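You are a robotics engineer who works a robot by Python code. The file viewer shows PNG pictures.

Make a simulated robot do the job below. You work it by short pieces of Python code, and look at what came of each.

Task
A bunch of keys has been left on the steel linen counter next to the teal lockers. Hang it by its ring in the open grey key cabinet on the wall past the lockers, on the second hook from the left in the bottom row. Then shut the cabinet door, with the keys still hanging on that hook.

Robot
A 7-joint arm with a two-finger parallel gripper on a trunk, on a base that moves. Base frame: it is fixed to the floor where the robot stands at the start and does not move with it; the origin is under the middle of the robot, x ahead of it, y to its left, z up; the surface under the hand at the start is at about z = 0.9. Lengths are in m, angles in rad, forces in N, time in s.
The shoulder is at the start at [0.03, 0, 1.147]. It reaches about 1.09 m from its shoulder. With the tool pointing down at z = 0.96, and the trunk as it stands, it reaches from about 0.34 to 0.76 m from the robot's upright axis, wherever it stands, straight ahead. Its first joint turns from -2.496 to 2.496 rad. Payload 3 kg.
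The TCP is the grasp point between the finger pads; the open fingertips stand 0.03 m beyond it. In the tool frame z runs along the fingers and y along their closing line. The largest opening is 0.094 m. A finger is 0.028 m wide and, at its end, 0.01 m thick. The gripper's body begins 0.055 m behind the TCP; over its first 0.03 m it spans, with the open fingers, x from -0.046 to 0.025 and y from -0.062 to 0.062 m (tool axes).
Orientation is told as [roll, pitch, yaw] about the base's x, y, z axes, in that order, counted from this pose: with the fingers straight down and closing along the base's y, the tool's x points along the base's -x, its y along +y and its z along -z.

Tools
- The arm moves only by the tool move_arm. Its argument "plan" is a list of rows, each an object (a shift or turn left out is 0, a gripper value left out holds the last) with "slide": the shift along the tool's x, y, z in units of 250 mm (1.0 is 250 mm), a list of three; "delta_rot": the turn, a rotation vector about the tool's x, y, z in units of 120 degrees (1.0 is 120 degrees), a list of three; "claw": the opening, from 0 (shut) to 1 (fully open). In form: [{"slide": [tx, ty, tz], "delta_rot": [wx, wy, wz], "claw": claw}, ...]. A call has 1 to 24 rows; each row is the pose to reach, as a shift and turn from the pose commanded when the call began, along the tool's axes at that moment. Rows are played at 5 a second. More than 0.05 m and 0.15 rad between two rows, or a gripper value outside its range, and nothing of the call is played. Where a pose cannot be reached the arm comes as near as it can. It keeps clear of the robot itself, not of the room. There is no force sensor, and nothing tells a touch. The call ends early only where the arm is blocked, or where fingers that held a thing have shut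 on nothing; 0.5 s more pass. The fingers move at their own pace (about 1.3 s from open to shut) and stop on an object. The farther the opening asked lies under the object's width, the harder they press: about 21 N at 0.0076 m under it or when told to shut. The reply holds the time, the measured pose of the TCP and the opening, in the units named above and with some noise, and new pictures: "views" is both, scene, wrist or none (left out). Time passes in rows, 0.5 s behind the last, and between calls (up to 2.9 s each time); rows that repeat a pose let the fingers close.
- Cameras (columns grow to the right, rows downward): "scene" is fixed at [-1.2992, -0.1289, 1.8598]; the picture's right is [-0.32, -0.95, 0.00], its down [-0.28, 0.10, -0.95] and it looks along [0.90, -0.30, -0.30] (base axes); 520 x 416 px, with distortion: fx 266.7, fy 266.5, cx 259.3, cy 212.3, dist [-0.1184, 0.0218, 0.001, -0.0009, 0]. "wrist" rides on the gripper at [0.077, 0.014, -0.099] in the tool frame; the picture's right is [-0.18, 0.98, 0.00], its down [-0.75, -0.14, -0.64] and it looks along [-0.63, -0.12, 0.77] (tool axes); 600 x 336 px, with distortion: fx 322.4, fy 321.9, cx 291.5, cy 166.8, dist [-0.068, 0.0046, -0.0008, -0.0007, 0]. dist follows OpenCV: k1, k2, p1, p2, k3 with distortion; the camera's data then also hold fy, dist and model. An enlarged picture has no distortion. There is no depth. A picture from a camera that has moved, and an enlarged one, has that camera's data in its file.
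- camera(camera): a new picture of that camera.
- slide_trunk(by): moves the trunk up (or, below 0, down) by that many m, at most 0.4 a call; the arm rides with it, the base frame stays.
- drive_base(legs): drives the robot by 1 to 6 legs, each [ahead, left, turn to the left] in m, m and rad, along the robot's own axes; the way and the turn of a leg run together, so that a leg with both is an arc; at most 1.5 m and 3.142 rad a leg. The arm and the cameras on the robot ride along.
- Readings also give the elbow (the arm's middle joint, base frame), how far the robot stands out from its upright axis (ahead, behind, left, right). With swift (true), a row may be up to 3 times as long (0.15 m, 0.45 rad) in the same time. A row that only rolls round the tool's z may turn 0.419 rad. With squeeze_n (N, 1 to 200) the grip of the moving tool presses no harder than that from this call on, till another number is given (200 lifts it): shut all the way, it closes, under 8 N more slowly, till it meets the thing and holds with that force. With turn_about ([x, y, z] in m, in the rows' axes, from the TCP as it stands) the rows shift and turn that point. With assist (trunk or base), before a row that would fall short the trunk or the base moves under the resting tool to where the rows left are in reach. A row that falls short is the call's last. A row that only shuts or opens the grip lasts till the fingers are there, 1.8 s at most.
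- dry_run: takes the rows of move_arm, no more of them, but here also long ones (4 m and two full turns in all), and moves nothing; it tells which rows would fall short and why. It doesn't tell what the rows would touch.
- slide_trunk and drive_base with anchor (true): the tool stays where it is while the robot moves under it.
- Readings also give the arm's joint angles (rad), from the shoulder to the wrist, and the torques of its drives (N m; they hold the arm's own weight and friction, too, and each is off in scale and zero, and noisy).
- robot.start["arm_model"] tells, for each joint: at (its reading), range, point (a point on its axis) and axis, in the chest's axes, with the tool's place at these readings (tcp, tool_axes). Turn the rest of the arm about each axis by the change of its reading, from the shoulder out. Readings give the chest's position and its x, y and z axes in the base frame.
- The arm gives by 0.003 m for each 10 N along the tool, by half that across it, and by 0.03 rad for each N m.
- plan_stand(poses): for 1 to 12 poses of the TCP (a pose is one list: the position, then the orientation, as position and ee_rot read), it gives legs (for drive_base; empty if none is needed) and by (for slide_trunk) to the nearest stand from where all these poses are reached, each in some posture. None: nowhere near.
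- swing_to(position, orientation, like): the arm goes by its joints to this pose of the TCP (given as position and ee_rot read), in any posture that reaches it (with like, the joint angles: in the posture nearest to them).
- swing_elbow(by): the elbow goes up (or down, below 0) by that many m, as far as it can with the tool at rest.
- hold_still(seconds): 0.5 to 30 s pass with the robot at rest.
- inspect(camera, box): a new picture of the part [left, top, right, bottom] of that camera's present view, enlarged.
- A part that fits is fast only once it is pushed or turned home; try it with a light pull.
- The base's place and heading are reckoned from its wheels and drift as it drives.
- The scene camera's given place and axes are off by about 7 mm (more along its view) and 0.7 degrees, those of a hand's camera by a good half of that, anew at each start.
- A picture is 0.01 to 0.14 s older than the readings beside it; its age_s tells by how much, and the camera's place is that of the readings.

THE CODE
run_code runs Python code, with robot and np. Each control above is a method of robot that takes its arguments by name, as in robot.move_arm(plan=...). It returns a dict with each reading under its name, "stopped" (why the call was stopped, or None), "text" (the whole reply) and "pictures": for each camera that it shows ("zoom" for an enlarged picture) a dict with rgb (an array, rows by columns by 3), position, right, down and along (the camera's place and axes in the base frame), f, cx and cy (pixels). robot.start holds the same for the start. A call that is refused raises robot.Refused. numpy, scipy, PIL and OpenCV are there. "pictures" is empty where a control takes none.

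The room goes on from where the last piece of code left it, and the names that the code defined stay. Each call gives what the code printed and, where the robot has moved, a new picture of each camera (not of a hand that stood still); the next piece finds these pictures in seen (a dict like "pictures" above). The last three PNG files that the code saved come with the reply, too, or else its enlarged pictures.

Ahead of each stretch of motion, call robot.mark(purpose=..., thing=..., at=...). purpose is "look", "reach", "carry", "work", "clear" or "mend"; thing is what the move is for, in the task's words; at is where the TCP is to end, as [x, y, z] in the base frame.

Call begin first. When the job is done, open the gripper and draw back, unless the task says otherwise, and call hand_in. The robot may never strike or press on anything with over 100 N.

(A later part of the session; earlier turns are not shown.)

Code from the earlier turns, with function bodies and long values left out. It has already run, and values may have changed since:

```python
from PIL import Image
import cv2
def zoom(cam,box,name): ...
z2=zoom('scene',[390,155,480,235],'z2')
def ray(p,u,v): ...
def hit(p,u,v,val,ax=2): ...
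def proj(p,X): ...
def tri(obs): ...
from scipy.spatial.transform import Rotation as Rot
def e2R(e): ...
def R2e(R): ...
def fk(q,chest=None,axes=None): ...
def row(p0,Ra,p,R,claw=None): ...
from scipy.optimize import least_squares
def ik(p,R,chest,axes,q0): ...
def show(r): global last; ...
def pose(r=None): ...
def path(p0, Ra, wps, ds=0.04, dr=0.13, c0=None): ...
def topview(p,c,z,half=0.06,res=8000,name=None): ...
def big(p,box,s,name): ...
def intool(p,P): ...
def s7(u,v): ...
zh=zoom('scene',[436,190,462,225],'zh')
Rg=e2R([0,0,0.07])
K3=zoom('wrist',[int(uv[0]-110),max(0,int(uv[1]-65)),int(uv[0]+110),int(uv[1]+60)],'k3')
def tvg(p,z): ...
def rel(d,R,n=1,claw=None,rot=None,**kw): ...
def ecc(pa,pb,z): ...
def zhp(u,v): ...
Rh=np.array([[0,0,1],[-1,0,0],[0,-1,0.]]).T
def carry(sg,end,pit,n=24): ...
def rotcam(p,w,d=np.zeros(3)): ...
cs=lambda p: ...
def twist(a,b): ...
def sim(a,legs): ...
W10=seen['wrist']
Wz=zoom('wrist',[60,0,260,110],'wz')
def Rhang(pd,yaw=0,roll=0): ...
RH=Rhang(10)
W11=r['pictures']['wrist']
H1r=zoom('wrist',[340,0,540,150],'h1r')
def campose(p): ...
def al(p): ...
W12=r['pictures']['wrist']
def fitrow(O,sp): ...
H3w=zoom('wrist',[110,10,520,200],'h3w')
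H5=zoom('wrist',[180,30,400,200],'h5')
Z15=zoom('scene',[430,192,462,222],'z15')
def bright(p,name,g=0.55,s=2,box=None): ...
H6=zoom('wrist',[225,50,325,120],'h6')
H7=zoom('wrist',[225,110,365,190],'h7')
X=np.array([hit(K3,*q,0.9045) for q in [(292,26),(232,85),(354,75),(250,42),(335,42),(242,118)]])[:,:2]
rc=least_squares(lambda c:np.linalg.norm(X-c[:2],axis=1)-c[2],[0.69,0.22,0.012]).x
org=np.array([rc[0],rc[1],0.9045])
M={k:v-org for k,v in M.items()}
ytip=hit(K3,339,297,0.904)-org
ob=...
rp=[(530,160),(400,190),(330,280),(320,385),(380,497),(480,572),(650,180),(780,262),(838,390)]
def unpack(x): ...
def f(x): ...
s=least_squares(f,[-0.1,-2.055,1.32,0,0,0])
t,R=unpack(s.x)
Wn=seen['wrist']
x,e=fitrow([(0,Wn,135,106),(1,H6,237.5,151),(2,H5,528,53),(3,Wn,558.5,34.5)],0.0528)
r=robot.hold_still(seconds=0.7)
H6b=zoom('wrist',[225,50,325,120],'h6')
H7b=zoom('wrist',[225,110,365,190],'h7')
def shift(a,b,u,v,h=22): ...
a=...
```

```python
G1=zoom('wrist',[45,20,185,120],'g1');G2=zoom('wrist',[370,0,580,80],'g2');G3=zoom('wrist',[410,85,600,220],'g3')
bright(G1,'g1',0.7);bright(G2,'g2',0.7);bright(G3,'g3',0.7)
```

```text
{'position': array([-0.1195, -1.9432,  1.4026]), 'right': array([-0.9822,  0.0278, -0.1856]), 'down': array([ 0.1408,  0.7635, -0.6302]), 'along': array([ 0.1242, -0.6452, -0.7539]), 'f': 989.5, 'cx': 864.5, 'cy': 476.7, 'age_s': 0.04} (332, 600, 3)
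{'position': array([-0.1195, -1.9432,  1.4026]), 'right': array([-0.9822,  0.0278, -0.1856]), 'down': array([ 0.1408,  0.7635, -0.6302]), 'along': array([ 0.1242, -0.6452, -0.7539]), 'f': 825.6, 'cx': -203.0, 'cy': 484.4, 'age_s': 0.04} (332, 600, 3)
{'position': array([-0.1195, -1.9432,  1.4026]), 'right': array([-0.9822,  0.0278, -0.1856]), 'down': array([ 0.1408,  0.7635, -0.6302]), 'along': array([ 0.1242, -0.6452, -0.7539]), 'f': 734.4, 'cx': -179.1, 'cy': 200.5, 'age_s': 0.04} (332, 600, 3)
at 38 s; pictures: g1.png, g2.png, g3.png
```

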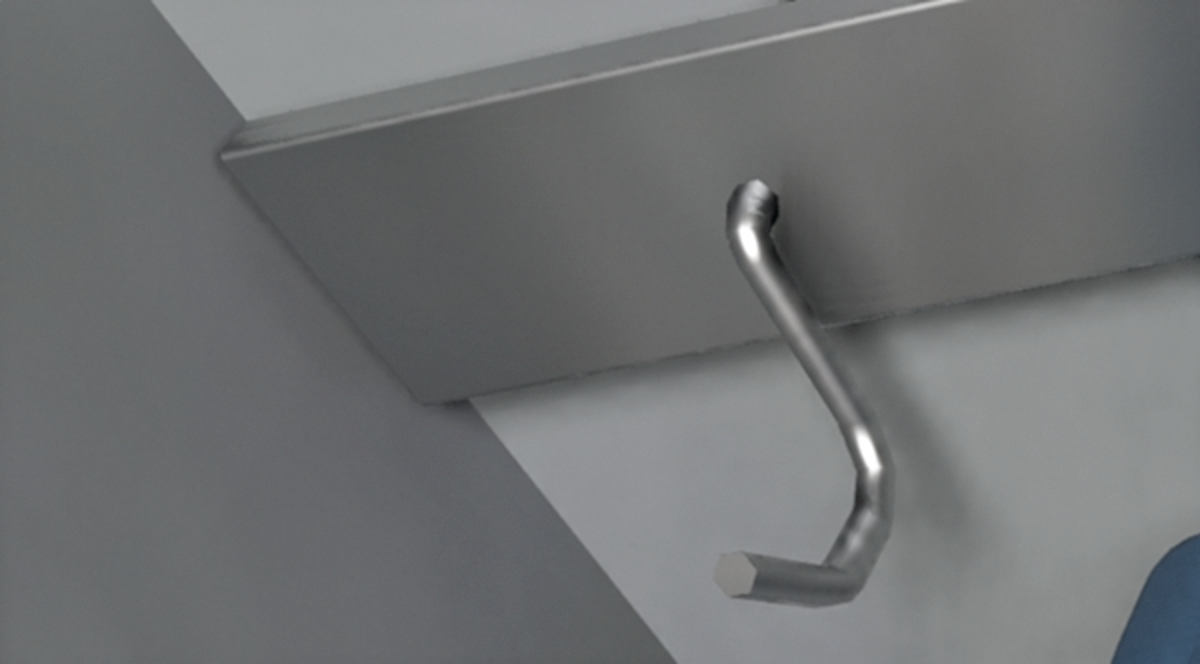

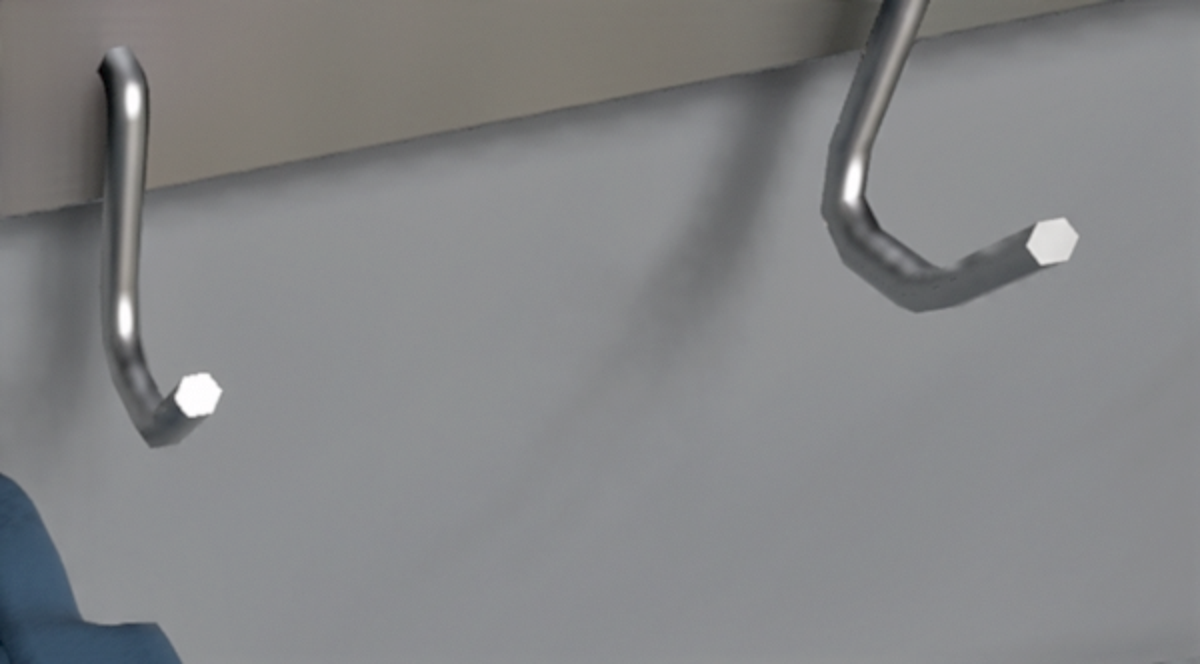

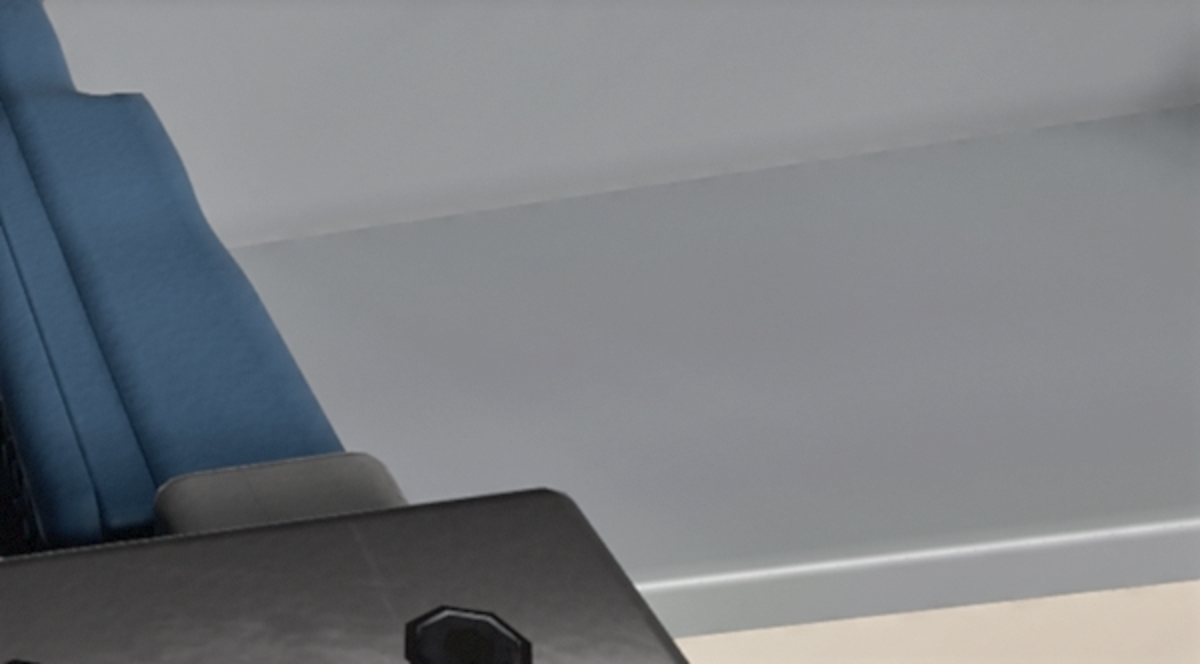

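```python
xt,e=fitrow([(0,G1,735/2,574/2),(1,H6b,238,151.5),(2,G2,198/2,395/2),(3,G2,1052/2,241/2)],0.0528);print('tip',xt,e)
xr,e=fitrow([(0,G1,757/2,200/2),(2,G2,118/2,67/2),(1,seen['wrist'],256.5,20.5)],0.0528);print('root',xr,e)
xb,e=fitrow([(0,G1,838/2,583/2),(2,G2,158/2,423/2),(3,G2,930/2,288/2)],0.0528);print('bend',xb,e)
xb2,e=fitrow([(0,G1,870/2,520/2),(2,G2,130/2,365/2),(3,G2,862/2,243/2)],0.0528);print('bend2',xb2,e)
A_=hit(G1,221/2,157/2,xr[1],1);B_=hit(G1,247/2,121/2,A_[0],0);print('strip end',A_,B_,hit(G1,247/2,121/2,A_[2]),hit(G1,425/2,404/2,xr[1],1),hit(G1,677/2,663/2,A_[0],0))
yb=B_[1]
F_=hit(H7b,400,160,yb,1);print('floor',F_,hit(G3,240/2,246/2,yb,1),hit(G3,1190/2,106/2,yb,1))
print('front',hit(G3,640/2,586/2,F_[2]),hit(G3,1195/2,523/2,F_[2]))
def planeline(pa,qa,pb,qb):
    oa,da=ray(pa,*qa);ob_,db=ray(pb,*qb)
    ts=np.linalg.solve(np.c_[da[1:],-db[1:]],ob_[1:]-oa[1:]);return oa+ts[0]*da,ob_+ts[1]*db
print('front edge by two views',planeline(G3,(640/2,586/2),H1r,(180,327)),planeline(G3,(1195/2,523/2),H1r,(330,302)))
```

```text
tip [-0.0984 -2.0439  1.3352  0.0021  0.0021] 0.3474980771450097
root [-0.0983 -2.0698  1.3464  0.0102  0.0048] 1.334109654007389
bend [-0.0984 -2.0525  1.3274  0.005   0.0055] 1.1544241867391771
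bend2 [-0.0984 -2.0606  1.3269 -0.0009  0.0029] 4.701243162667774
strip end [-0.0134 -2.0698  1.356 ] [-0.0134 -2.074   1.3562] [-0.0128 -2.0748  1.356 ] [-0.0136 -2.0698  1.3366] [-0.0134 -2.0741  1.3072]
floor [-0.1136 -2.074   1.2627] [-0.1727 -2.074   1.2629] [-0.2792 -2.074   1.2627]
front [-0.1962 -2.0205  1.2627] [-0.2455 -2.0203  1.2627]
front edge by two views (array([-0.1995, -2.0239,  1.2566]), array([-0.2116, -2.0239,  1.2566])) (array([-0.2458, -2.0205,  1.2624]), array([-0.268 , -2.0205,  1.2624]))
at 38 s; pictures: none, as the robot has not moved
```

```python
pp,RR=campose(H6b)
d=np.array([0.014,0.003,0.0])
robot.mark(purpose='work',thing='bunch of keys on the hook (light check that it hangs)',at=(pp+d).tolist())
r=rel(d,RR,n=3,views='wrist')
H8=zoom('wrist',[200,30,420,200],'h8');bright(H8,'h8',0.6)
Z16=zoom('scene',[430,192,462,222],'z16');bright(Z16,'z16',s=5,box=(280,200,480,400))
```

```text
{'time': 39.2, 'position': [-0.0919, -2.0251, 1.3096], 'ee_rot': [-0.027, 1.397, 1.547], 'gripper_width': 0.0582, 'joint angles': [0.183, 0.188, -0.419, 0.464, 0.182, -0.241, -2.548], 'joint torques': [0.37, -15.29, 5.44, -2.84, 0.82, -1.2, 0.01], 'robot x, y, heading': [-0.1077, -1.2675, -1.615], 'chest position': [-0.1088, -1.2718, 1.23]}
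{'position': array([-0.1077, -1.9397,  1.4029]), 'right': array([-0.982 ,  0.0297, -0.1864]), 'down': array([ 0.1427,  0.7633, -0.6301]), 'along': array([ 0.1236, -0.6454, -0.7538]), 'f': 615.1, 'cx': 263.0, 'cy': 267.4, 'age_s': 0.038} (332, 600, 3)
{'position': array([-1.2992, -0.1289,  1.8598]), 'right': array([-0.3187, -0.9479,  0.    ]), 'down': array([-0.2849,  0.0958, -0.9538]), 'along': array([ 0.904 , -0.3039, -0.3006]), 'f': 3439.1, 'cx': -2309.5, 'cy': 284.4, 'age_s': 0.075} (417, 520, 3)
at 39 s; pictures: scene, wrist, h8.png, z16.png
```

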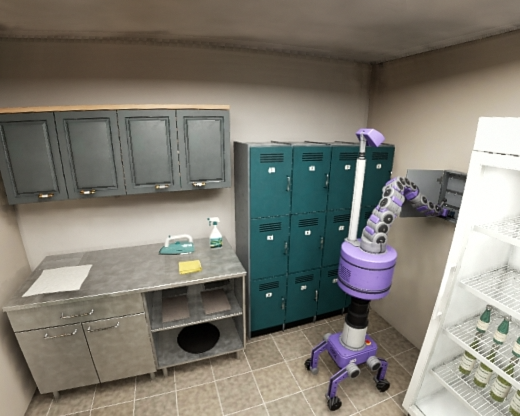

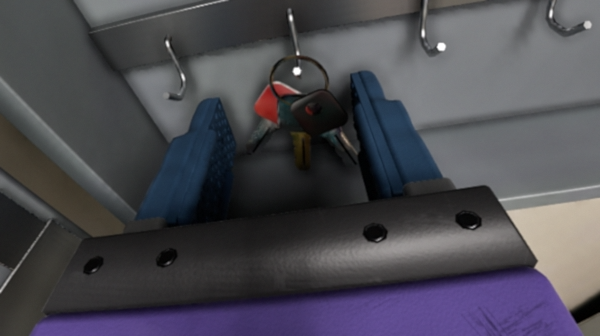

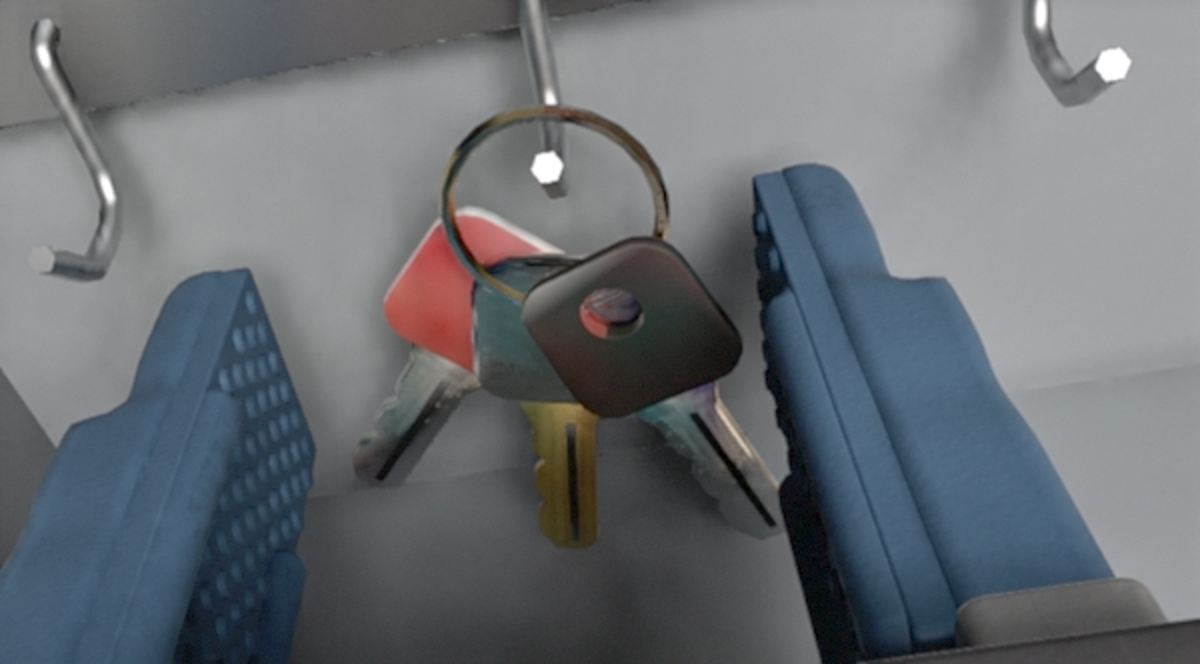

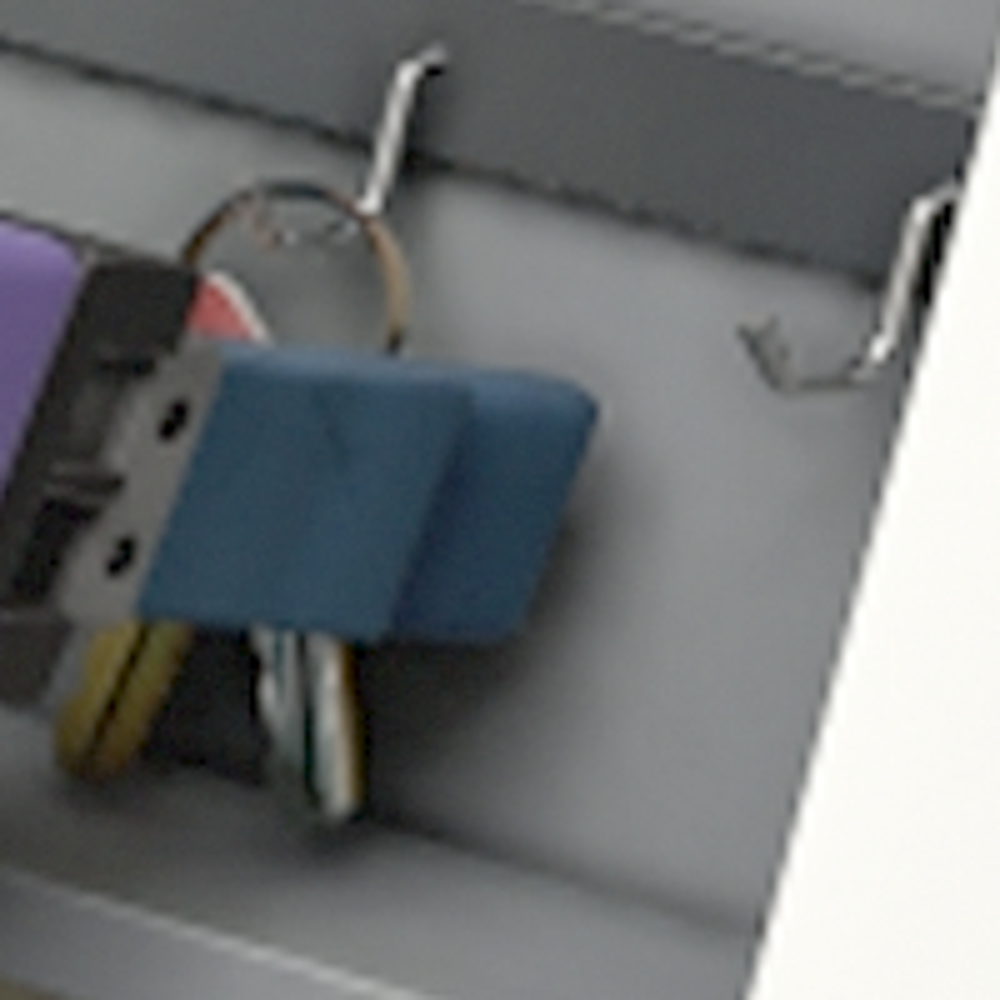

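```python
pp,RR=campose(H8)
HG=np.array([0.001,-1.997]);DW=0.302
def du(th): return np.array([-np.cos(th),np.sin(th)])
def dn(th): return np.array([np.sin(th),np.cos(th)])
a=al(z2);print('hinge inner',hit(a,247,320,1.2505),hit(a,301,87,-1.992,1),'free',hit(a,60,323,1.2505),hit(a,54,323,1.2505))
def pushpose(thd,rad,z,pd,yawd,gap=0.0):
    th=np.radians(thd);R=Rhang(pd,np.radians(yawd))
    n=np.r_[dn(th),0];c=np.r_[HG+rad*du(th),z]
    tips=np.array([[sx*0.013,sy*0.011,0.03] for sx in(-1,1) for sy in(-1,1)])@R.T
    p=c-R@[0,0,0.03]
    return p+n*(gap-((p+tips-c)@n).min()),R
def cand(pdpass,pd0,yaw0,z):
    w=[(pp+[-0.006,0.03,0.003],RH),(np.array([-0.095,-1.90,1.33]),Rhang(15)),(np.array([-0.07,-1.76,z]),Rhang(40)),(np.array([-0.02,-1.665,z]),Rhang(pdpass,0.0)),(np.array([0.07,-1.635,z]),Rhang(pdpass,0.0)),(np.array([0.14,-1.66,z]),Rhang(pdpass-10,np.radians(yaw0/2)))]
    w+=[pushpose(105,0.25,z,pd0,yaw0,0.05)]
    for th in (105,90,75,60,45,30,15,0):
        k=th/105;w.append(pushpose(th,0.25,z,15+(pd0-15)*k,-10+(yaw0+10)*k))
    return w
for args in [(60,35,-28,1.32),(60,45,-25,1.32),(55,35,-28,1.36),(65,45,-20,1.32)]:
    w=cand(*args)
    print(args,robot.dry_run(plan=[row(pp,RR,p,R) for p,R in w])['text'][:260])
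print([p.round(3).tolist() for p,R in w])
```

```text
hinge inner [-0.0023 -2.025   1.2505] [-0.0225 -1.992   1.6092] free [ 0.0702 -1.7341  1.2505] [ 0.0728 -1.7253  1.2505]
(60, 35, -28, 1.32) would fall short: row 6, 10, 11, 12, 13, 14, 15 (row 6: the arm would meet the robot's body; short by 0.062 m and 0.262 rad; another posture of the arm reaches the last pose; with assist the robot looks for a place from which the rows are in reach)
(60, 45, -25, 1.32) would fall short: row 6, 11, 12, 13, 14, 15 (row 6: the arm would meet the robot's body; short by 0.063 m and 0.227 rad; another posture of the arm reaches the last pose; with assist the robot looks for a place from which the rows are in reach)
(55, 35, -28, 1.36) would fall short: row 6, 11, 12 (row 6: the arm would meet the robot's body; short by 0.068 m and 0.279 rad; another posture of the arm reaches the last pose; with assist the robot looks for a place from which the rows are in reach)
(65, 45, -20, 1.32) would fall short: row 6, 11, 12, 13, 14, 15 (row 6: the arm would meet the robot's body; short by 0.035 m and 0.122 rad; another posture of the arm reaches the last pose; with assist the robot looks for a place from which the rows are in reach)
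[[-0.099, -1.994, 1.313], [-0.095, -1.9, 1.33], [-0.07, -1.76, 1.32], [-0.02, -1.665, 1.32], [0.07, -1.635, 1.32], [0.14, -1.66, 1.32], [0.133, -1.752, 1.341], [0.084, -1.739, 1.341], [0.021, -1.725, 1.34], [-0.044, -1.729, 1.338], [-0.106, -1.75, 1.336], [-0.162, -1.787, 1.334], [-0.205, -1.838, 1.332], [-0.234, -1.9, 1.33], [-0.244, -1.963, 1.328]]
at 39 s; pictures: scene, wrist
```

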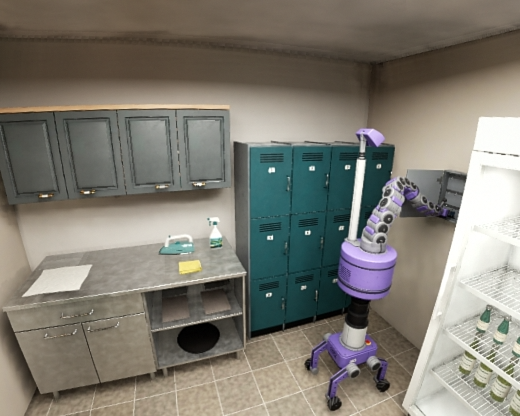

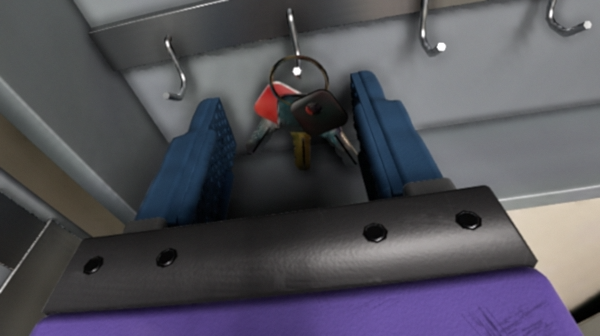

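```python
def candB(s,pd0,yaw0,z,r1=0.23,yaw1=-12):
    s=np.array([s[0],s[1],0])
    w=[(pp+[-0.006,0.03,0.003],RH),(np.array([-0.10,-1.90,1.325]),Rhang(15)),(np.array([-0.10,-1.83,1.335]),Rhang(27)),(np.array([-0.10,-1.755,1.34]),Rhang(42))]
    v=[(np.array([0.09,-1.635,1.34]),Rhang(42)),(np.array([0.14,-1.68,1.34]),Rhang((42+pd0)/2,np.radians(yaw0/2)))]
    v+=[pushpose(105,0.26,z,pd0,yaw0,0.04)]
    for th in (105,95,85,75,65,55,45,35,25,15,7,0):
        k=th/105;v.append(pushpose(th,r1+(0.26-r1)*k,z,12+(pd0-12)*k,yaw1+(yaw0-yaw1)*k))
    return w+[(p-s,R) for p,R in v]
for s in [(0.10,0.12),(0.15,0.12),(0.12,0.14)]:
  for args in [(30,-25,1.32),(35,-20,1.32)]:
    w=candB(s,*args)
    print(s,args,robot.dry_run(plan=[row(pp,RR,p,R) for p,R in w])['text'][:200])
```

```text
(0.1, 0.12) (30, -25, 1.32) would fall short: row 6, 15, 16, 17, 18, 19 (row 6: the arm would meet the robot's body; short by 0.054 m and 0.192 rad; another posture of the arm reaches the last pose; with assist the robot looks f
(0.1, 0.12) (35, -20, 1.32) would fall short: row 6, 17, 18, 19 (row 6: the arm would meet the robot's body; short by 0.05 m and 0.14 rad; another posture of the arm reaches the last pose; with assist the robot looks for a place
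(0.15, 0.12) (30, -25, 1.32) would fall short: row 6, 7, 8, 9, 10, 11, 12 (row 6: the arm would meet the robot's body; short by 0.038 m and 0.14 rad; another posture of the arm reaches the last pose; with assist the robot looks f
(0.15, 0.12) (35, -20, 1.32) would fall short: row 6 (row 6: the arm would meet the robot's body; short by 0.023 m and 0.07 rad; another posture of the arm reaches the last pose; with assist the robot looks for a place from which
(0.12, 0.14) (30, -25, 1.32) would fall short: row 6 (row 6: the arm would meet the robot's body; short by 0.038 m and 0.14 rad; another posture of the arm reaches the last pose; with assist the robot looks for a place from which
(0.12, 0.14) (35, -20, 1.32) every row is in reach
at 39 s; pictures: scene, wrist
```

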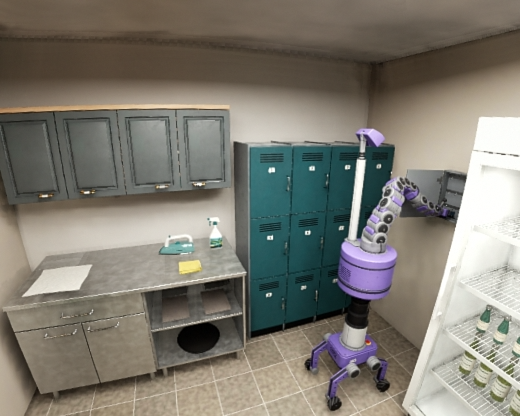

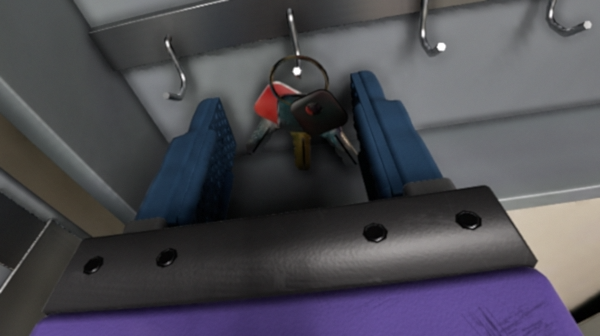

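```python
tgt=np.array([-0.10,-1.91,1.335]);R1=Rhang(14)
robot.mark(purpose='clear',thing='bunch of keys',at=tgt.tolist())
rows=[row(pp,RR,pp+d,RR) for d in ([-0.004,0.001,0],[-0.008,0.004,0],[-0.011,0.014,0.001],[-0.011,0.035,0.004])]
rows+=[row(pp,RR,[-0.102,-1.955,1.323],Rhang(12),0.5),row(pp,RR,tgt,R1,0.35)]
r=robot.move_arm(plan=rows,views='wrist');show(r)
W17=r['pictures']['wrist']
H9=zoom('wrist',[210,0,350,110],'h9');bright(H9,'h9',0.7)
H9d=zoom('wrist',[40,40,240,240],'h9d');bright(H9d,'h9d',0.7)
Z17=zoom('scene',[430,192,462,222],'z17');bright(Z17,'z17',0.7,s=2)
```

```text
{'time': 41.0, 'position': [-0.1013, -1.9138, 1.3335], 'ee_rot': [0.025, 1.331, 1.597], 'gripper_width': 0.0393, 'joint angles': [-0.019, 0.094, -0.368, 0.593, 0.012, -0.284, -2.426], 'joint torques': [0.15, -13.44, 2.89, -1.58, 1.16, -1.04, 0.0], 'robot x, y, heading': [-0.1077, -1.2674, -1.615], 'chest position': [-0.1078, -1.27, 1.2306]}
{'position': array([-0.1153, -1.8347,  1.4311]), 'right': array([-0.9841,  0.0432, -0.1718]), 'down': array([ 0.1365,  0.8033, -0.5798]), 'along': array([ 0.113 , -0.5941, -0.7965]), 'f': 941.2, 'cx': 334.1, 'cy': 498.3, 'age_s': 0.019} (332, 600, 3)
{'position': array([-0.1153, -1.8347,  1.4311]), 'right': array([-0.9841,  0.0432, -0.1718]), 'down': array([ 0.1365,  0.8033, -0.5798]), 'along': array([ 0.113 , -0.5941, -0.7965]), 'f': 507.6, 'cx': 538.3, 'cy': 210.5, 'age_s': 0.019} (332, 600, 3)
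{'position': array([-1.2992, -0.1289,  1.8598]), 'right': array([-0.3187, -0.9479,  0.    ]), 'down': array([-0.2849,  0.0958, -0.9538]), 'along': array([ 0.904 , -0.3039, -0.3006]), 'f': 3439.1, 'cx': -2309.5, 'cy': 284.4, 'age_s': 0.089} (417, 520, 3)
at 41 s; pictures: scene, wrist, h9.png, h9d.png, z17.png
```

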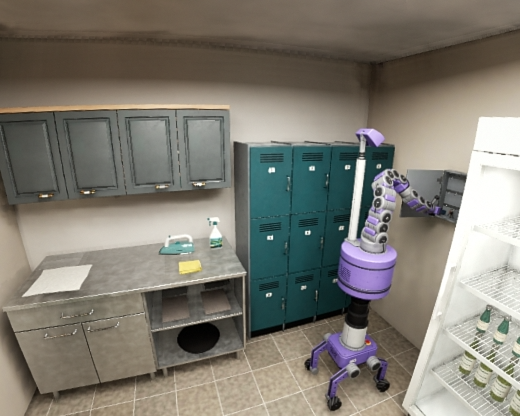

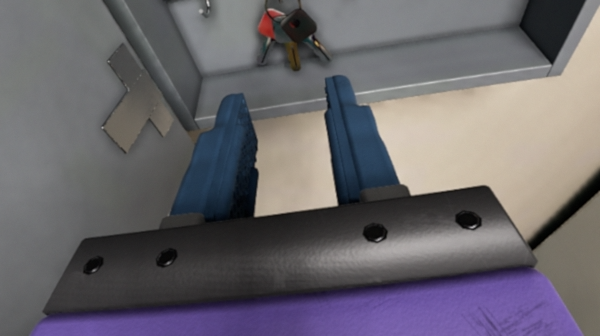

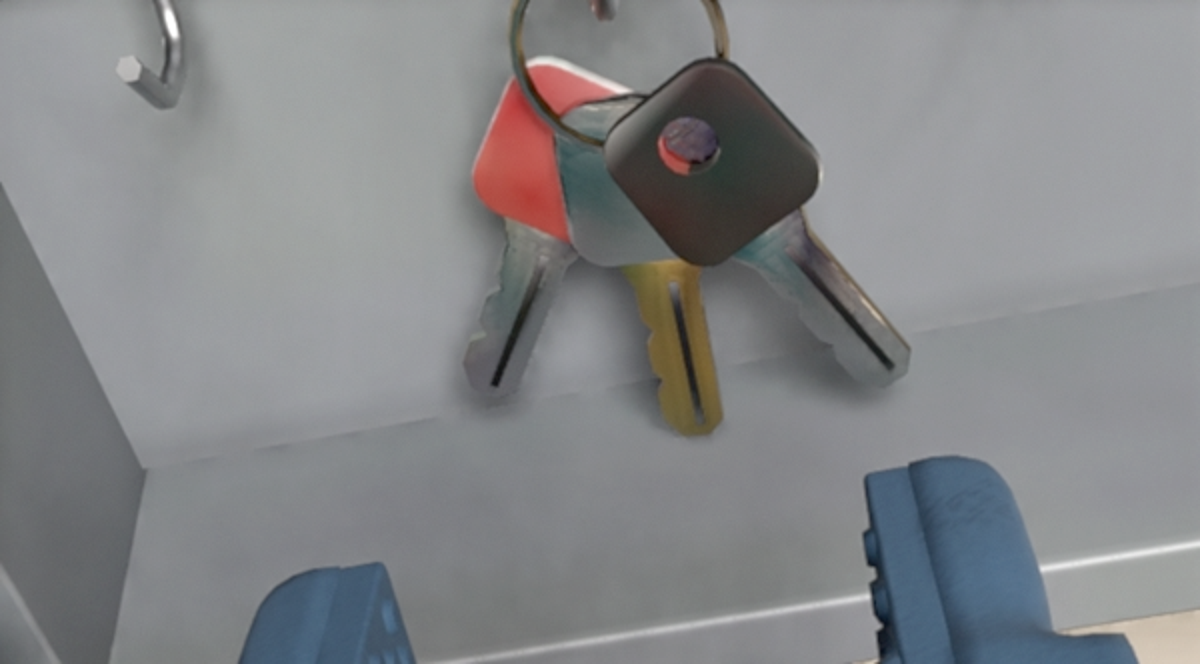

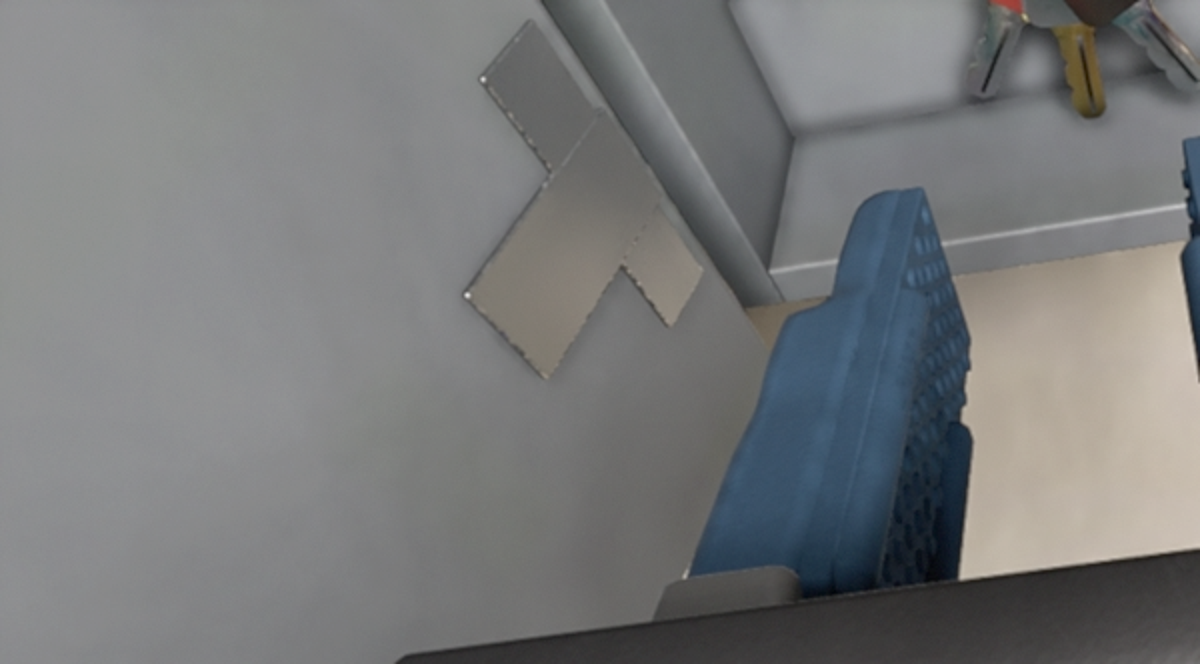

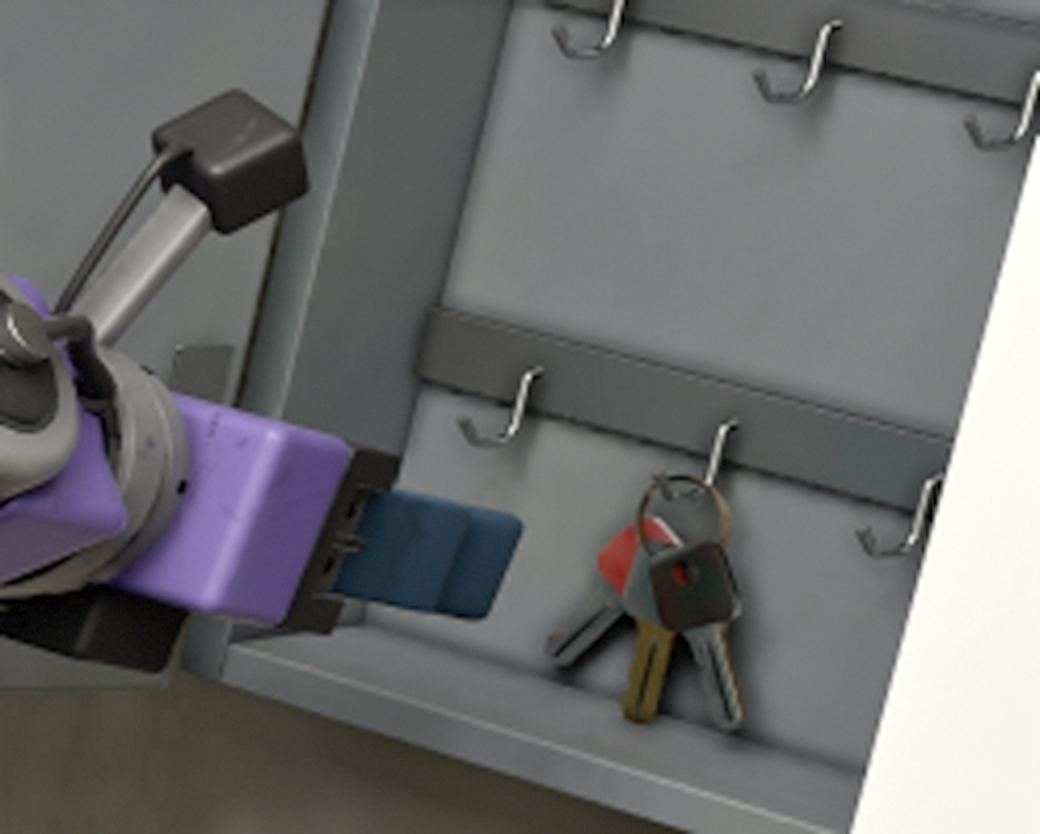

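```python
a=al(z2)
print('corner',tri([(Wz,335,87),(al(Z17),83,342)]),tri([(Wz,335,87),(a,246,321)]))
for q,b,c_ in [((467/2,295/2),(225,272),(78,203)),((545/2,379/2),(222,285),(101,222)),((483/2,79/2),(246,259),(83,148)),((670/2,327/2),(237,296),(137,201))]:
    print('plate',tri([(H9d,*q),(a,*b)]),tri([(H9d,*q),(W11,*c_)])[0])
print('cab left front',hit(H9d,774/2,272/2,1.2627),hit(H9d,786/2,301/2,-2.0205,1),'right',hit(W17,560,75,-2.0205,1))
zb=tri([(Wz,335,87),(a,246,321)])[0][2]
print('door edge',[hit(W10,*q,zb) for q in [(167,28),(140,112),(104,228)]],hit(a,60,323,zb),hit(a,54,323,zb))
```

```text
corner (array([-0.0222, -1.9884,  1.258 ]), [0.0017748565069921232, 0.0017748565069923246]) (array([-0.0234, -1.9879,  1.2592]), [0.0026956378407091337, 0.002695637840709037])
plate (array([-0.009 , -1.9456,  1.3353]), [0.0003476158190395198, 0.0003476158190398018]) [-0.0073 -1.9478  1.3335]
plate (array([-0.0095, -1.9448,  1.3155]), [0.0002656256242729213, 0.00026562562427286286]) [-0.0078 -1.9472  1.3124]
plate (array([-0.0201, -1.9666,  1.3569]), [3.502500737250892e-05, 3.50250073727043e-05]) [-0.0147 -1.9737  1.3532]
plate (array([-0.018 , -1.9693,  1.2987]), [0.00022854233506860257, 0.000228542335068719]) [-0.0124 -1.9776  1.2904]
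cab left front [-0.0168 -2.0196  1.2627] [-0.015  -2.0205  1.2513] right [-0.3012 -2.0205  1.2508]
door edge [array([-0.02  , -1.9823,  1.2592]), array([ 0.0034, -1.8939,  1.2592]), array([ 0.0304, -1.797 ,  1.2592])] [ 0.0506 -1.7111  1.2592] [ 0.0532 -1.7024  1.2592]
at 41 s; pictures: none, as the robot has not moved
```

```python
HG=np.array([-0.003,-1.996])
pp,RR=campose(H9)
robot.mark(purpose='reach',thing='cabinet door',at=[0.025,-1.61,1.34])
rows=path(pp,RR,[([-0.10,-1.83,1.337],Rhang(28),0.15),([-0.10,-1.755,1.34],Rhang(42),0.0)],c0=0.35,ds=0.035,dr=0.1)
print(robot.dry_run(plan=rows)['text'])
r=robot.move_arm(plan=rows);show(r)
a0=np.array(r['robot x, y, heading'])
r=robot.drive_base(legs=[twist(a0,a0+[0.125,0.14,0])]);show(r)
Z18=zoom('scene',[350,145,480,249],'z18')
```

```text
every row is in reach
{'time': 43.5, 'position': [-0.0965, -1.7553, 1.3432], 'ee_rot': [-0.007, 0.834, 1.561], 'gripper_width': 0.0, 'joint angles': [-0.103, -0.052, -0.03, 0.618, -0.571, -0.003, -2.491], 'joint torques': [0.62, -8.03, 1.24, -3.99, 0.07, -0.69, -0.08], 'robot x, y, heading': [-0.1077, -1.2675, -1.615], 'chest position': [-0.1087, -1.2707, 1.2308]}
{'time': 45.7, 'position': [0.0329, -1.6119, 1.3433], 'ee_rot': [-0.006, 0.834, 1.567], 'gripper_width': 0.0, 'joint angles': [-0.105, -0.052, -0.031, 0.618, -0.569, -0.003, -2.489], 'joint torques': [0.64, -7.66, 1.55, -4.01, 0.09, -0.67, -0.09], 'robot x, y, heading': [0.015, -1.1249, -1.614], 'chest position': [0.0181, -1.1262, 1.2307]}
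{'position': array([-1.2992, -0.1289,  1.8598]), 'right': array([-0.3187, -0.9479,  0.    ]), 'down': array([-0.2849,  0.0958, -0.9538]), 'along': array([ 0.904 , -0.3039, -0.3006]), 'f': 917.1, 'cx': -316.8, 'cy': 267.9, 'age_s': 0.091} (417, 520, 3)
at 46 s; pictures: scene, wrist, z18.png
```

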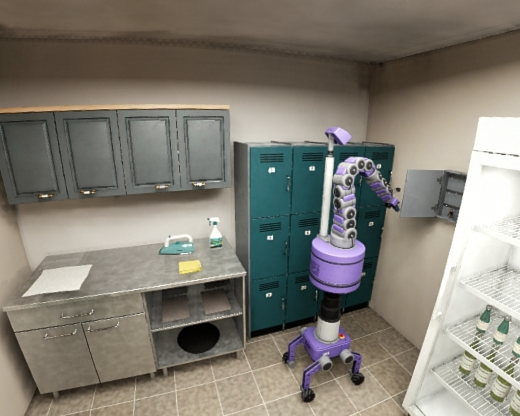

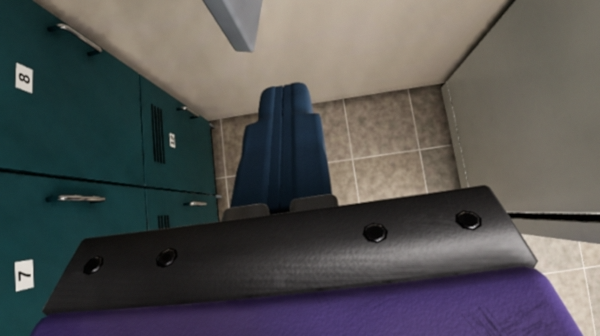

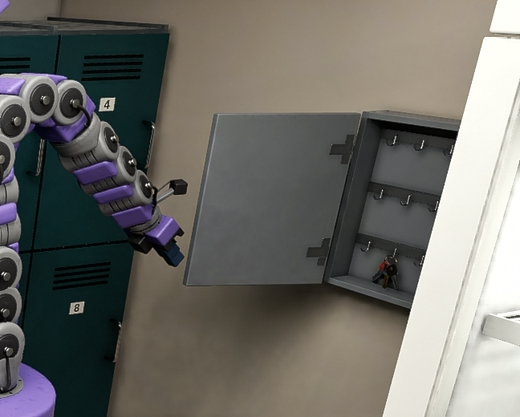

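```python
D1=zoom('wrist',[180,0,310,75],'d1')
W18=seen['wrist']
print([hit(W18,*q,1.256) for q in [(237,50),(252,52),(203,1)]],tri([(W18,252,52),(al(z2),60,323)]))
pp,RR=campose(D1)
def box(x0,x1,y0,y1,z0,z1): return np.stack(np.meshgrid(np.linspace(x0,x1,6),np.linspace(y0,y1,8),np.linspace(z0,z1,6)),-1).reshape(-1,3)
HAND=np.vstack([box(-0.046,0.025,-0.062,0.062,-0.085,-0.055),box(-0.065,0.035,-0.06,0.06,-0.2,-0.085),box(0.06,0.105,-0.01,0.038,-0.125,-0.085)])
def clear(p,R,thd):
    X=p+HAND@R.T;th=np.radians(thd);L=np.c_[(X[:,:2]-HG)@du(th),(X[:,:2]-HG)@dn(th),X[:,2]]
    def db(lo_,hi_): return np.linalg.norm(np.maximum(0,np.maximum(np.array(lo_)-L,L-np.array(hi_))),axis=1).min()
    return round(db([0,-0.02,1.25],[0.302,0,1.61]),3),round(db([0.25,0,1.37],[0.29,0.035,1.49]),3)
def sweep(pd0,yaw0,z=1.30,r0=0.272,r1=0.215,yaw1=-13):
    v=[(np.array([0.075,-1.625,1.335]),Rhang(40),106),(np.array([0.115,-1.655,1.325]),Rhang((42+pd0)/2,np.radians(yaw0*0.15)),106)]
    v+=[(*pushpose(106,r0+0.02,z,pd0+2,yaw0*0.6,0.028),106)]
    for th in (106,99,92,85,77,69,61,53,45,37,29,22,15,10,5,0):
        k=th/106;v.append((*pushpose(th,r1+(r0-r1)*min(1,k*1.8),z,10+(pd0-10)*min(1,k*1.3),yaw1+(yaw0-yaw1)*k),th))
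    return v
for args in [(25,-16),(28,-14),(22,-12)]:
    v=sweep(*args)
    print(args,robot.dry_run(plan=[row(pp,RR,p,R) for p,R,_ in v])['text'][:200]);print([tuple(map(float,clear(*x))) for x in v])
```

```text
{'position': array([ 0.0189, -1.5895,  1.4651]), 'right': array([-0.9823,  0.1262, -0.1385]), 'down': array([ 0.1439,  0.9815, -0.1264]), 'along': array([ 0.12  , -0.1441, -0.9822]), 'f': 1355.5, 'cx': 500.5, 'cy': 720.3, 'age_s': 0.021} (332, 600, 3)
[array([ 0.0727, -1.7099,  1.256 ]), array([ 0.062 , -1.7061,  1.256 ]), array([ 0.0952, -1.7556,  1.256 ])] (array([ 0.058 , -1.7108,  1.2563]), [0.006037707942450977, 0.006037707942450764])
(25, -16) would fall short: row 3 (row 3: the arm would meet the robot's body; short by 0.022 m and 0.087 rad; another posture of the arm reaches the last pose; with assist the robot looks for a place from whic
[(0.073, 0.09), (0.062, 0.077), (0.04, 0.052), (0.03, 0.042), (0.032, 0.04), (0.034, 0.038), (0.036, 0.035), (0.041, 0.035), (0.048, 0.037), (0.055, 0.04), (0.058, 0.039), (0.059, 0.038), (0.062, 0.039), (0.066, 0.043), (0.072, 0.046), (0.079, 0.052), (0.078, 0.055), (0.073, 0.06), (0.068, 0.065)]
(28, -14) every row is in reach
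[(0.073, 0.09), (0.058, 0.073), (0.032, 0.044), (0.021, 0.034), (0.024, 0.033), (0.025, 0.031), (0.028, 0.028), (0.034, 0.029), (0.042, 0.032), (0.049, 0.035), (0.054, 0.034), (0.057, 0.034), (0.06, 0.036), (0.065, 0.041), (0.071, 0.045), (0.078, 0.051), (0.078, 0.055), (0.073, 0.06), (0.068, 0.065)]
(22, -12) would fall short: row 2 (row 2: the arm would meet the robot's body; short by 0.007 m and 0.017 rad; another posture of the arm reaches the last pose; with assist the robot looks for a place from whic
[(0.073, 0.09), (0.065, 0.08), (0.046, 0.058), (0.035, 0.049), (0.038, 0.049), (0.04, 0.046), (0.042, 0.044), (0.047, 0.043), (0.053, 0.044), (0.057, 0.045), (0.058, 0.043), (0.059, 0.041), (0.061, 0.041), (0.066, 0.044), (0.071, 0.047), (0.079, 0.052), (0.078, 0.056), (0.073, 0.061), (0.068, 0.065)]
at 46 s; pictures: scene, wrist, d1.png
```

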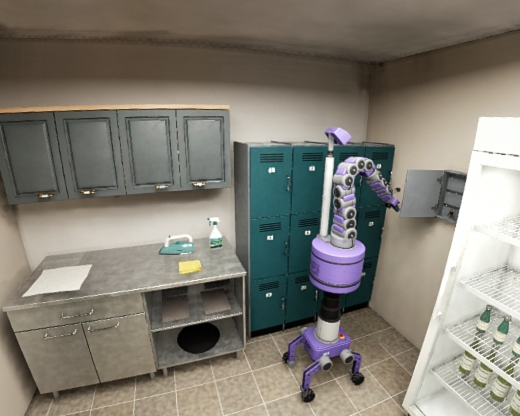

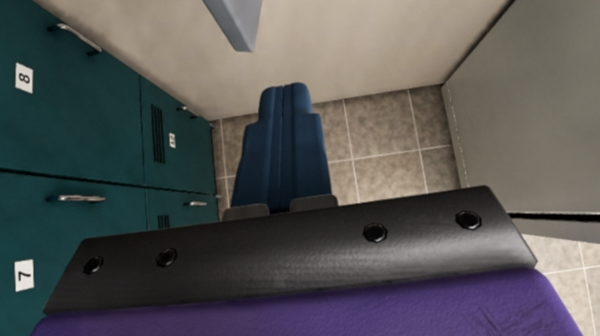

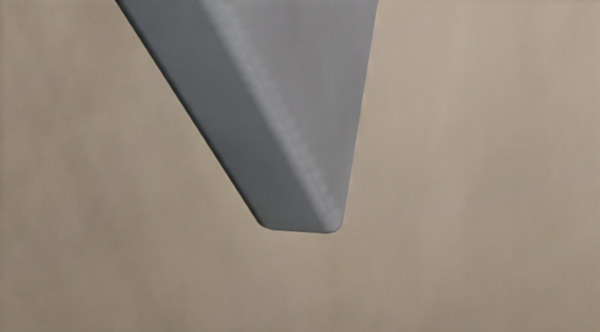

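```python
HG=np.array([0.0,-1.996])
def sweep(pd0,yaw0,z=1.30,r0=0.268,r1=0.215,yaw1=-13):
    v=[(pp+[0.02,-0.003,-0.002],Rhang(42),106),(np.array([0.085,-1.63,1.333]),Rhang(39),106),(np.array([0.108,-1.66,1.325]),Rhang((42+pd0)/2,np.radians(yaw0*0.15)),106)]
    v+=[(*pushpose(106,r0+0.02,z,pd0+2,yaw0*0.6,0.018),106),(*pushpose(106,r0+0.003,z,pd0,yaw0*0.9,0.0),106)]
    for th in (104,100,95,89,82,75,68,61,54,47,40,34,28,23,18,14,11,8,6):
        k=th/106;v.append((*pushpose(th,r1+(r0-r1)*min(1,k*1.8),z,10+(pd0-10)*min(1,k*1.3),yaw1+(yaw0-yaw1)*k,-0.010),th))
    return v
v=sweep(27,-14)
rows=[row(pp,RR,p,R) for p,R,_ in v];txt=robot.dry_run(plan=rows)['text'];print(len(rows),txt,min(min(clear(*x)) for x in v))
if txt.startswith('every'):
    robot.mark(purpose='work',thing='cabinet door',at=v[-1][0].tolist())
    r=robot.move_arm(plan=rows,views='wrist');show(r);print(v[-1][0])
    Z19=zoom('scene',[400,160,480,235],'z19')
```

```text
24 every row is in reach 0.021
{'time': 51.9, 'position': [-0.2105, -1.9521, 1.3084], 'ee_rot': [-0.032, 1.375, 1.315], 'gripper_width': 0.0, 'joint angles': [0.646, 0.284, -0.353, 0.309, 0.031, -0.143, -2.71], 'joint torques': [0.18, -16.73, 6.28, -4.01, 0.56, -1.07, -0.08], 'robot x, y, heading': [0.0146, -1.1249, -1.614], 'chest position': [0.0158, -1.1291, 1.2308]}
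[-0.2132 -1.9504  1.3059]
{'position': array([-1.2992, -0.1289,  1.8598]), 'right': array([-0.3187, -0.9479,  0.    ]), 'down': array([-0.2849,  0.0958, -0.9538]), 'along': array([ 0.904 , -0.3039, -0.3006]), 'f': 1352.7, 'cx': -725.1, 'cy': 292.3, 'age_s': 0.071} (417, 520, 3)
at 52 s; pictures: scene, wrist, z19.png
```

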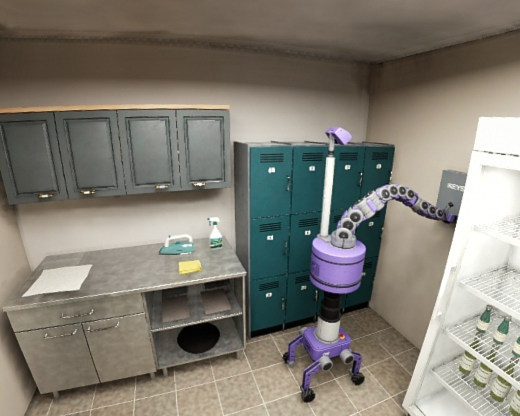

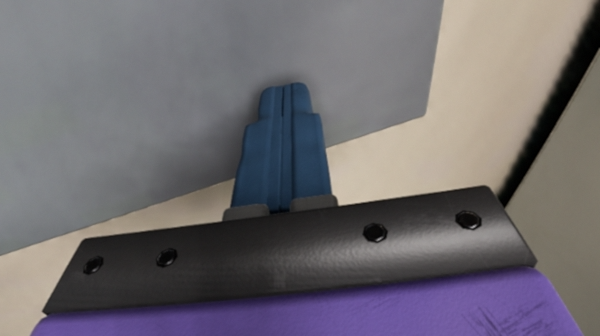

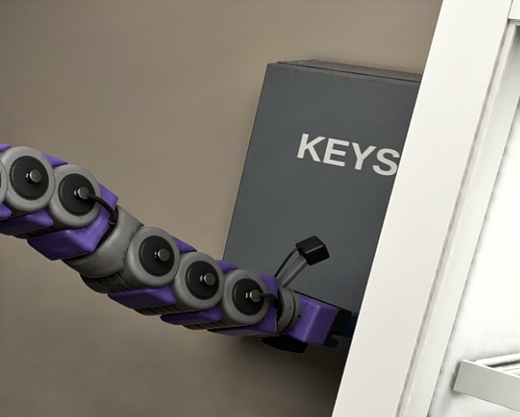

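```python
W19=seen['wrist'];pp,RR=campose(W19)
def dooredge(W,qs,z=1.255):
    X=np.array([hit(W,*q,z) for q in qs]);k=np.polyfit(X[:,0],X[:,1],1);print(X,'angle',np.degrees(np.arctan(-k[0])),'y at -0.215',np.polyval(k,-0.215))
dooredge(W19,[(2,255),(120,217),(232,179),(330,147),(424,116)])
print('tips',pp+RR@[0.013,-0.011,0.03])
Z20=zoom('scene',[438,162,470,185],'z20');bright(Z20,'z20',0.7)
```

```text
[[-0.0201 -1.9965  1.255 ]
 [-0.1023 -1.9955  1.255 ]
 [-0.1745 -1.9961  1.255 ]
 [-0.2367 -1.9956  1.255 ]
 [-0.2983 -1.9955  1.255 ]] angle 0.17153470330970552 y at -0.215 -1.9956885879950397
tips [-0.2072 -1.9848  1.3137]
{'position': array([-1.2992, -0.1289,  1.8598]), 'right': array([-0.3187, -0.9479,  0.    ]), 'down': array([-0.2849,  0.0958, -0.9538]), 'along': array([ 0.904 , -0.3039, -0.3006]), 'f': 3474.9, 'cx': -2471.1, 'cy': 756.6, 'age_s': 0.071} (417, 520, 3)
at 52 s; pictures: z20.png
```

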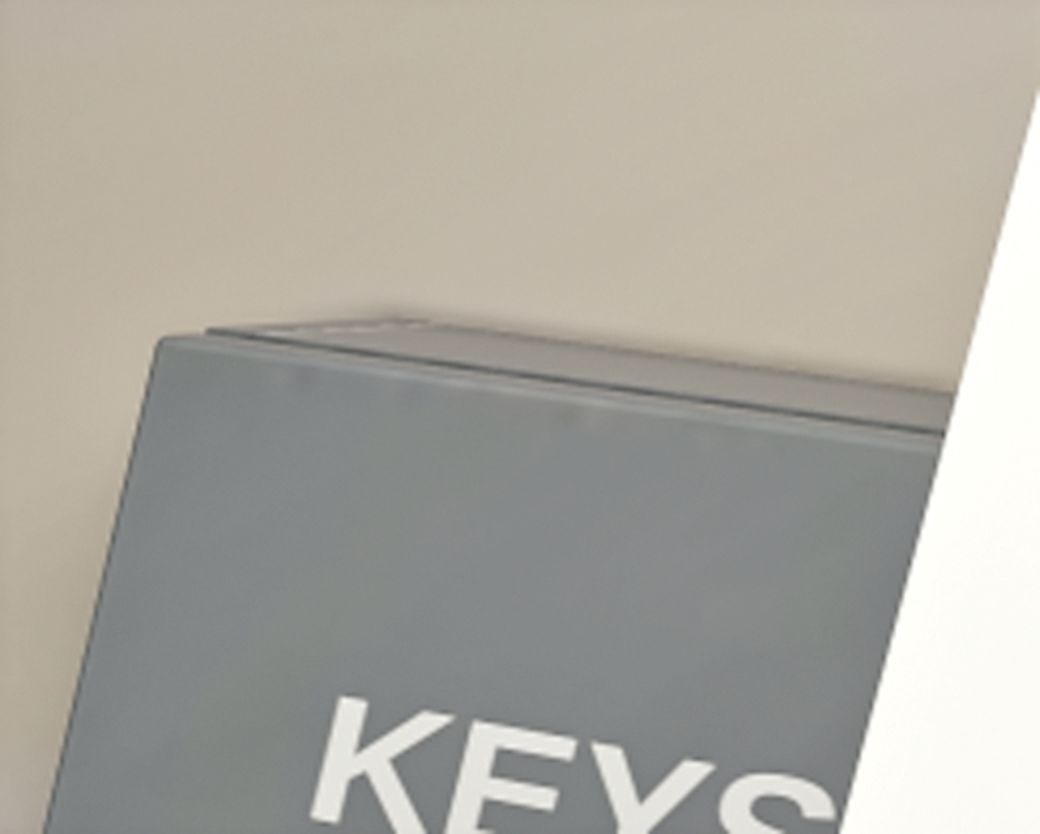

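```python
d=np.array([0,-0.013,0])
robot.mark(purpose='work',thing='cabinet door',at=(pp+d).tolist())
r=rel(d,RR,n=3,views='wrist')
W20=r['pictures']['wrist'];p2,R2=campose(W20);print(p2-pp,p2+R2@[0.013,-0.011,0.03])
def edgepts(W,us):
    g=cv2.GaussianBlur(W['rgb'].astype(np.float32),(5,5),0);s=g[...,0]-g[...,2];out=[]
    for u in us:
        v0=int(proj(W,hit(W,u,150,-1.996,1)*[1,1,0]+[0,0,1.255])[1])
        lo_,hi_=60,(300 if u<60 else int(232-(u-80)*0.125))
        dd=np.diff(g[lo_:hi_,u,0]);out.append((u,lo_+int(np.argmax(dd))+0.5))
    return out
q=edgepts(W20,[5,60,120,190,340,400]);print(q);dooredge(W20,q)
```

```text
{'time': 52.7, 'position': [-0.2108, -1.9609, 1.3093], 'ee_rot': [-0.035, 1.378, 1.309], 'gripper_width': 0.0, 'joint angles': [0.654, 0.297, -0.353, 0.29, 0.054, -0.129, -2.752], 'joint torques': [-0.34, -19.03, 6.55, -11.55, 0.4, -2.84, -0.03], 'robot x, y, heading': [0.0146, -1.1249, -1.614], 'chest position': [0.0172, -1.1275, 1.231]}
[ 0.0012 -0.0088  0.0017] [-0.206  -1.9936  1.3154]
[(5, 267.5), (60, 117.5), (120, 89.5), (190, 206.5), (340, 157.5), (400, 137.5)]
[[-0.0224 -1.996   1.255 ]
 [-0.0274 -2.1416  1.255 ]
 [-0.0848 -2.1533  1.255 ]
 [-0.1452 -1.9963  1.255 ]
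 [-0.2385 -1.9959  1.255 ]
 [-0.2767 -1.9959  1.255 ]] angle 21.60043970278848 y at -0.215 -2.0138240734314587
at 53 s; pictures: scene, wrist
```

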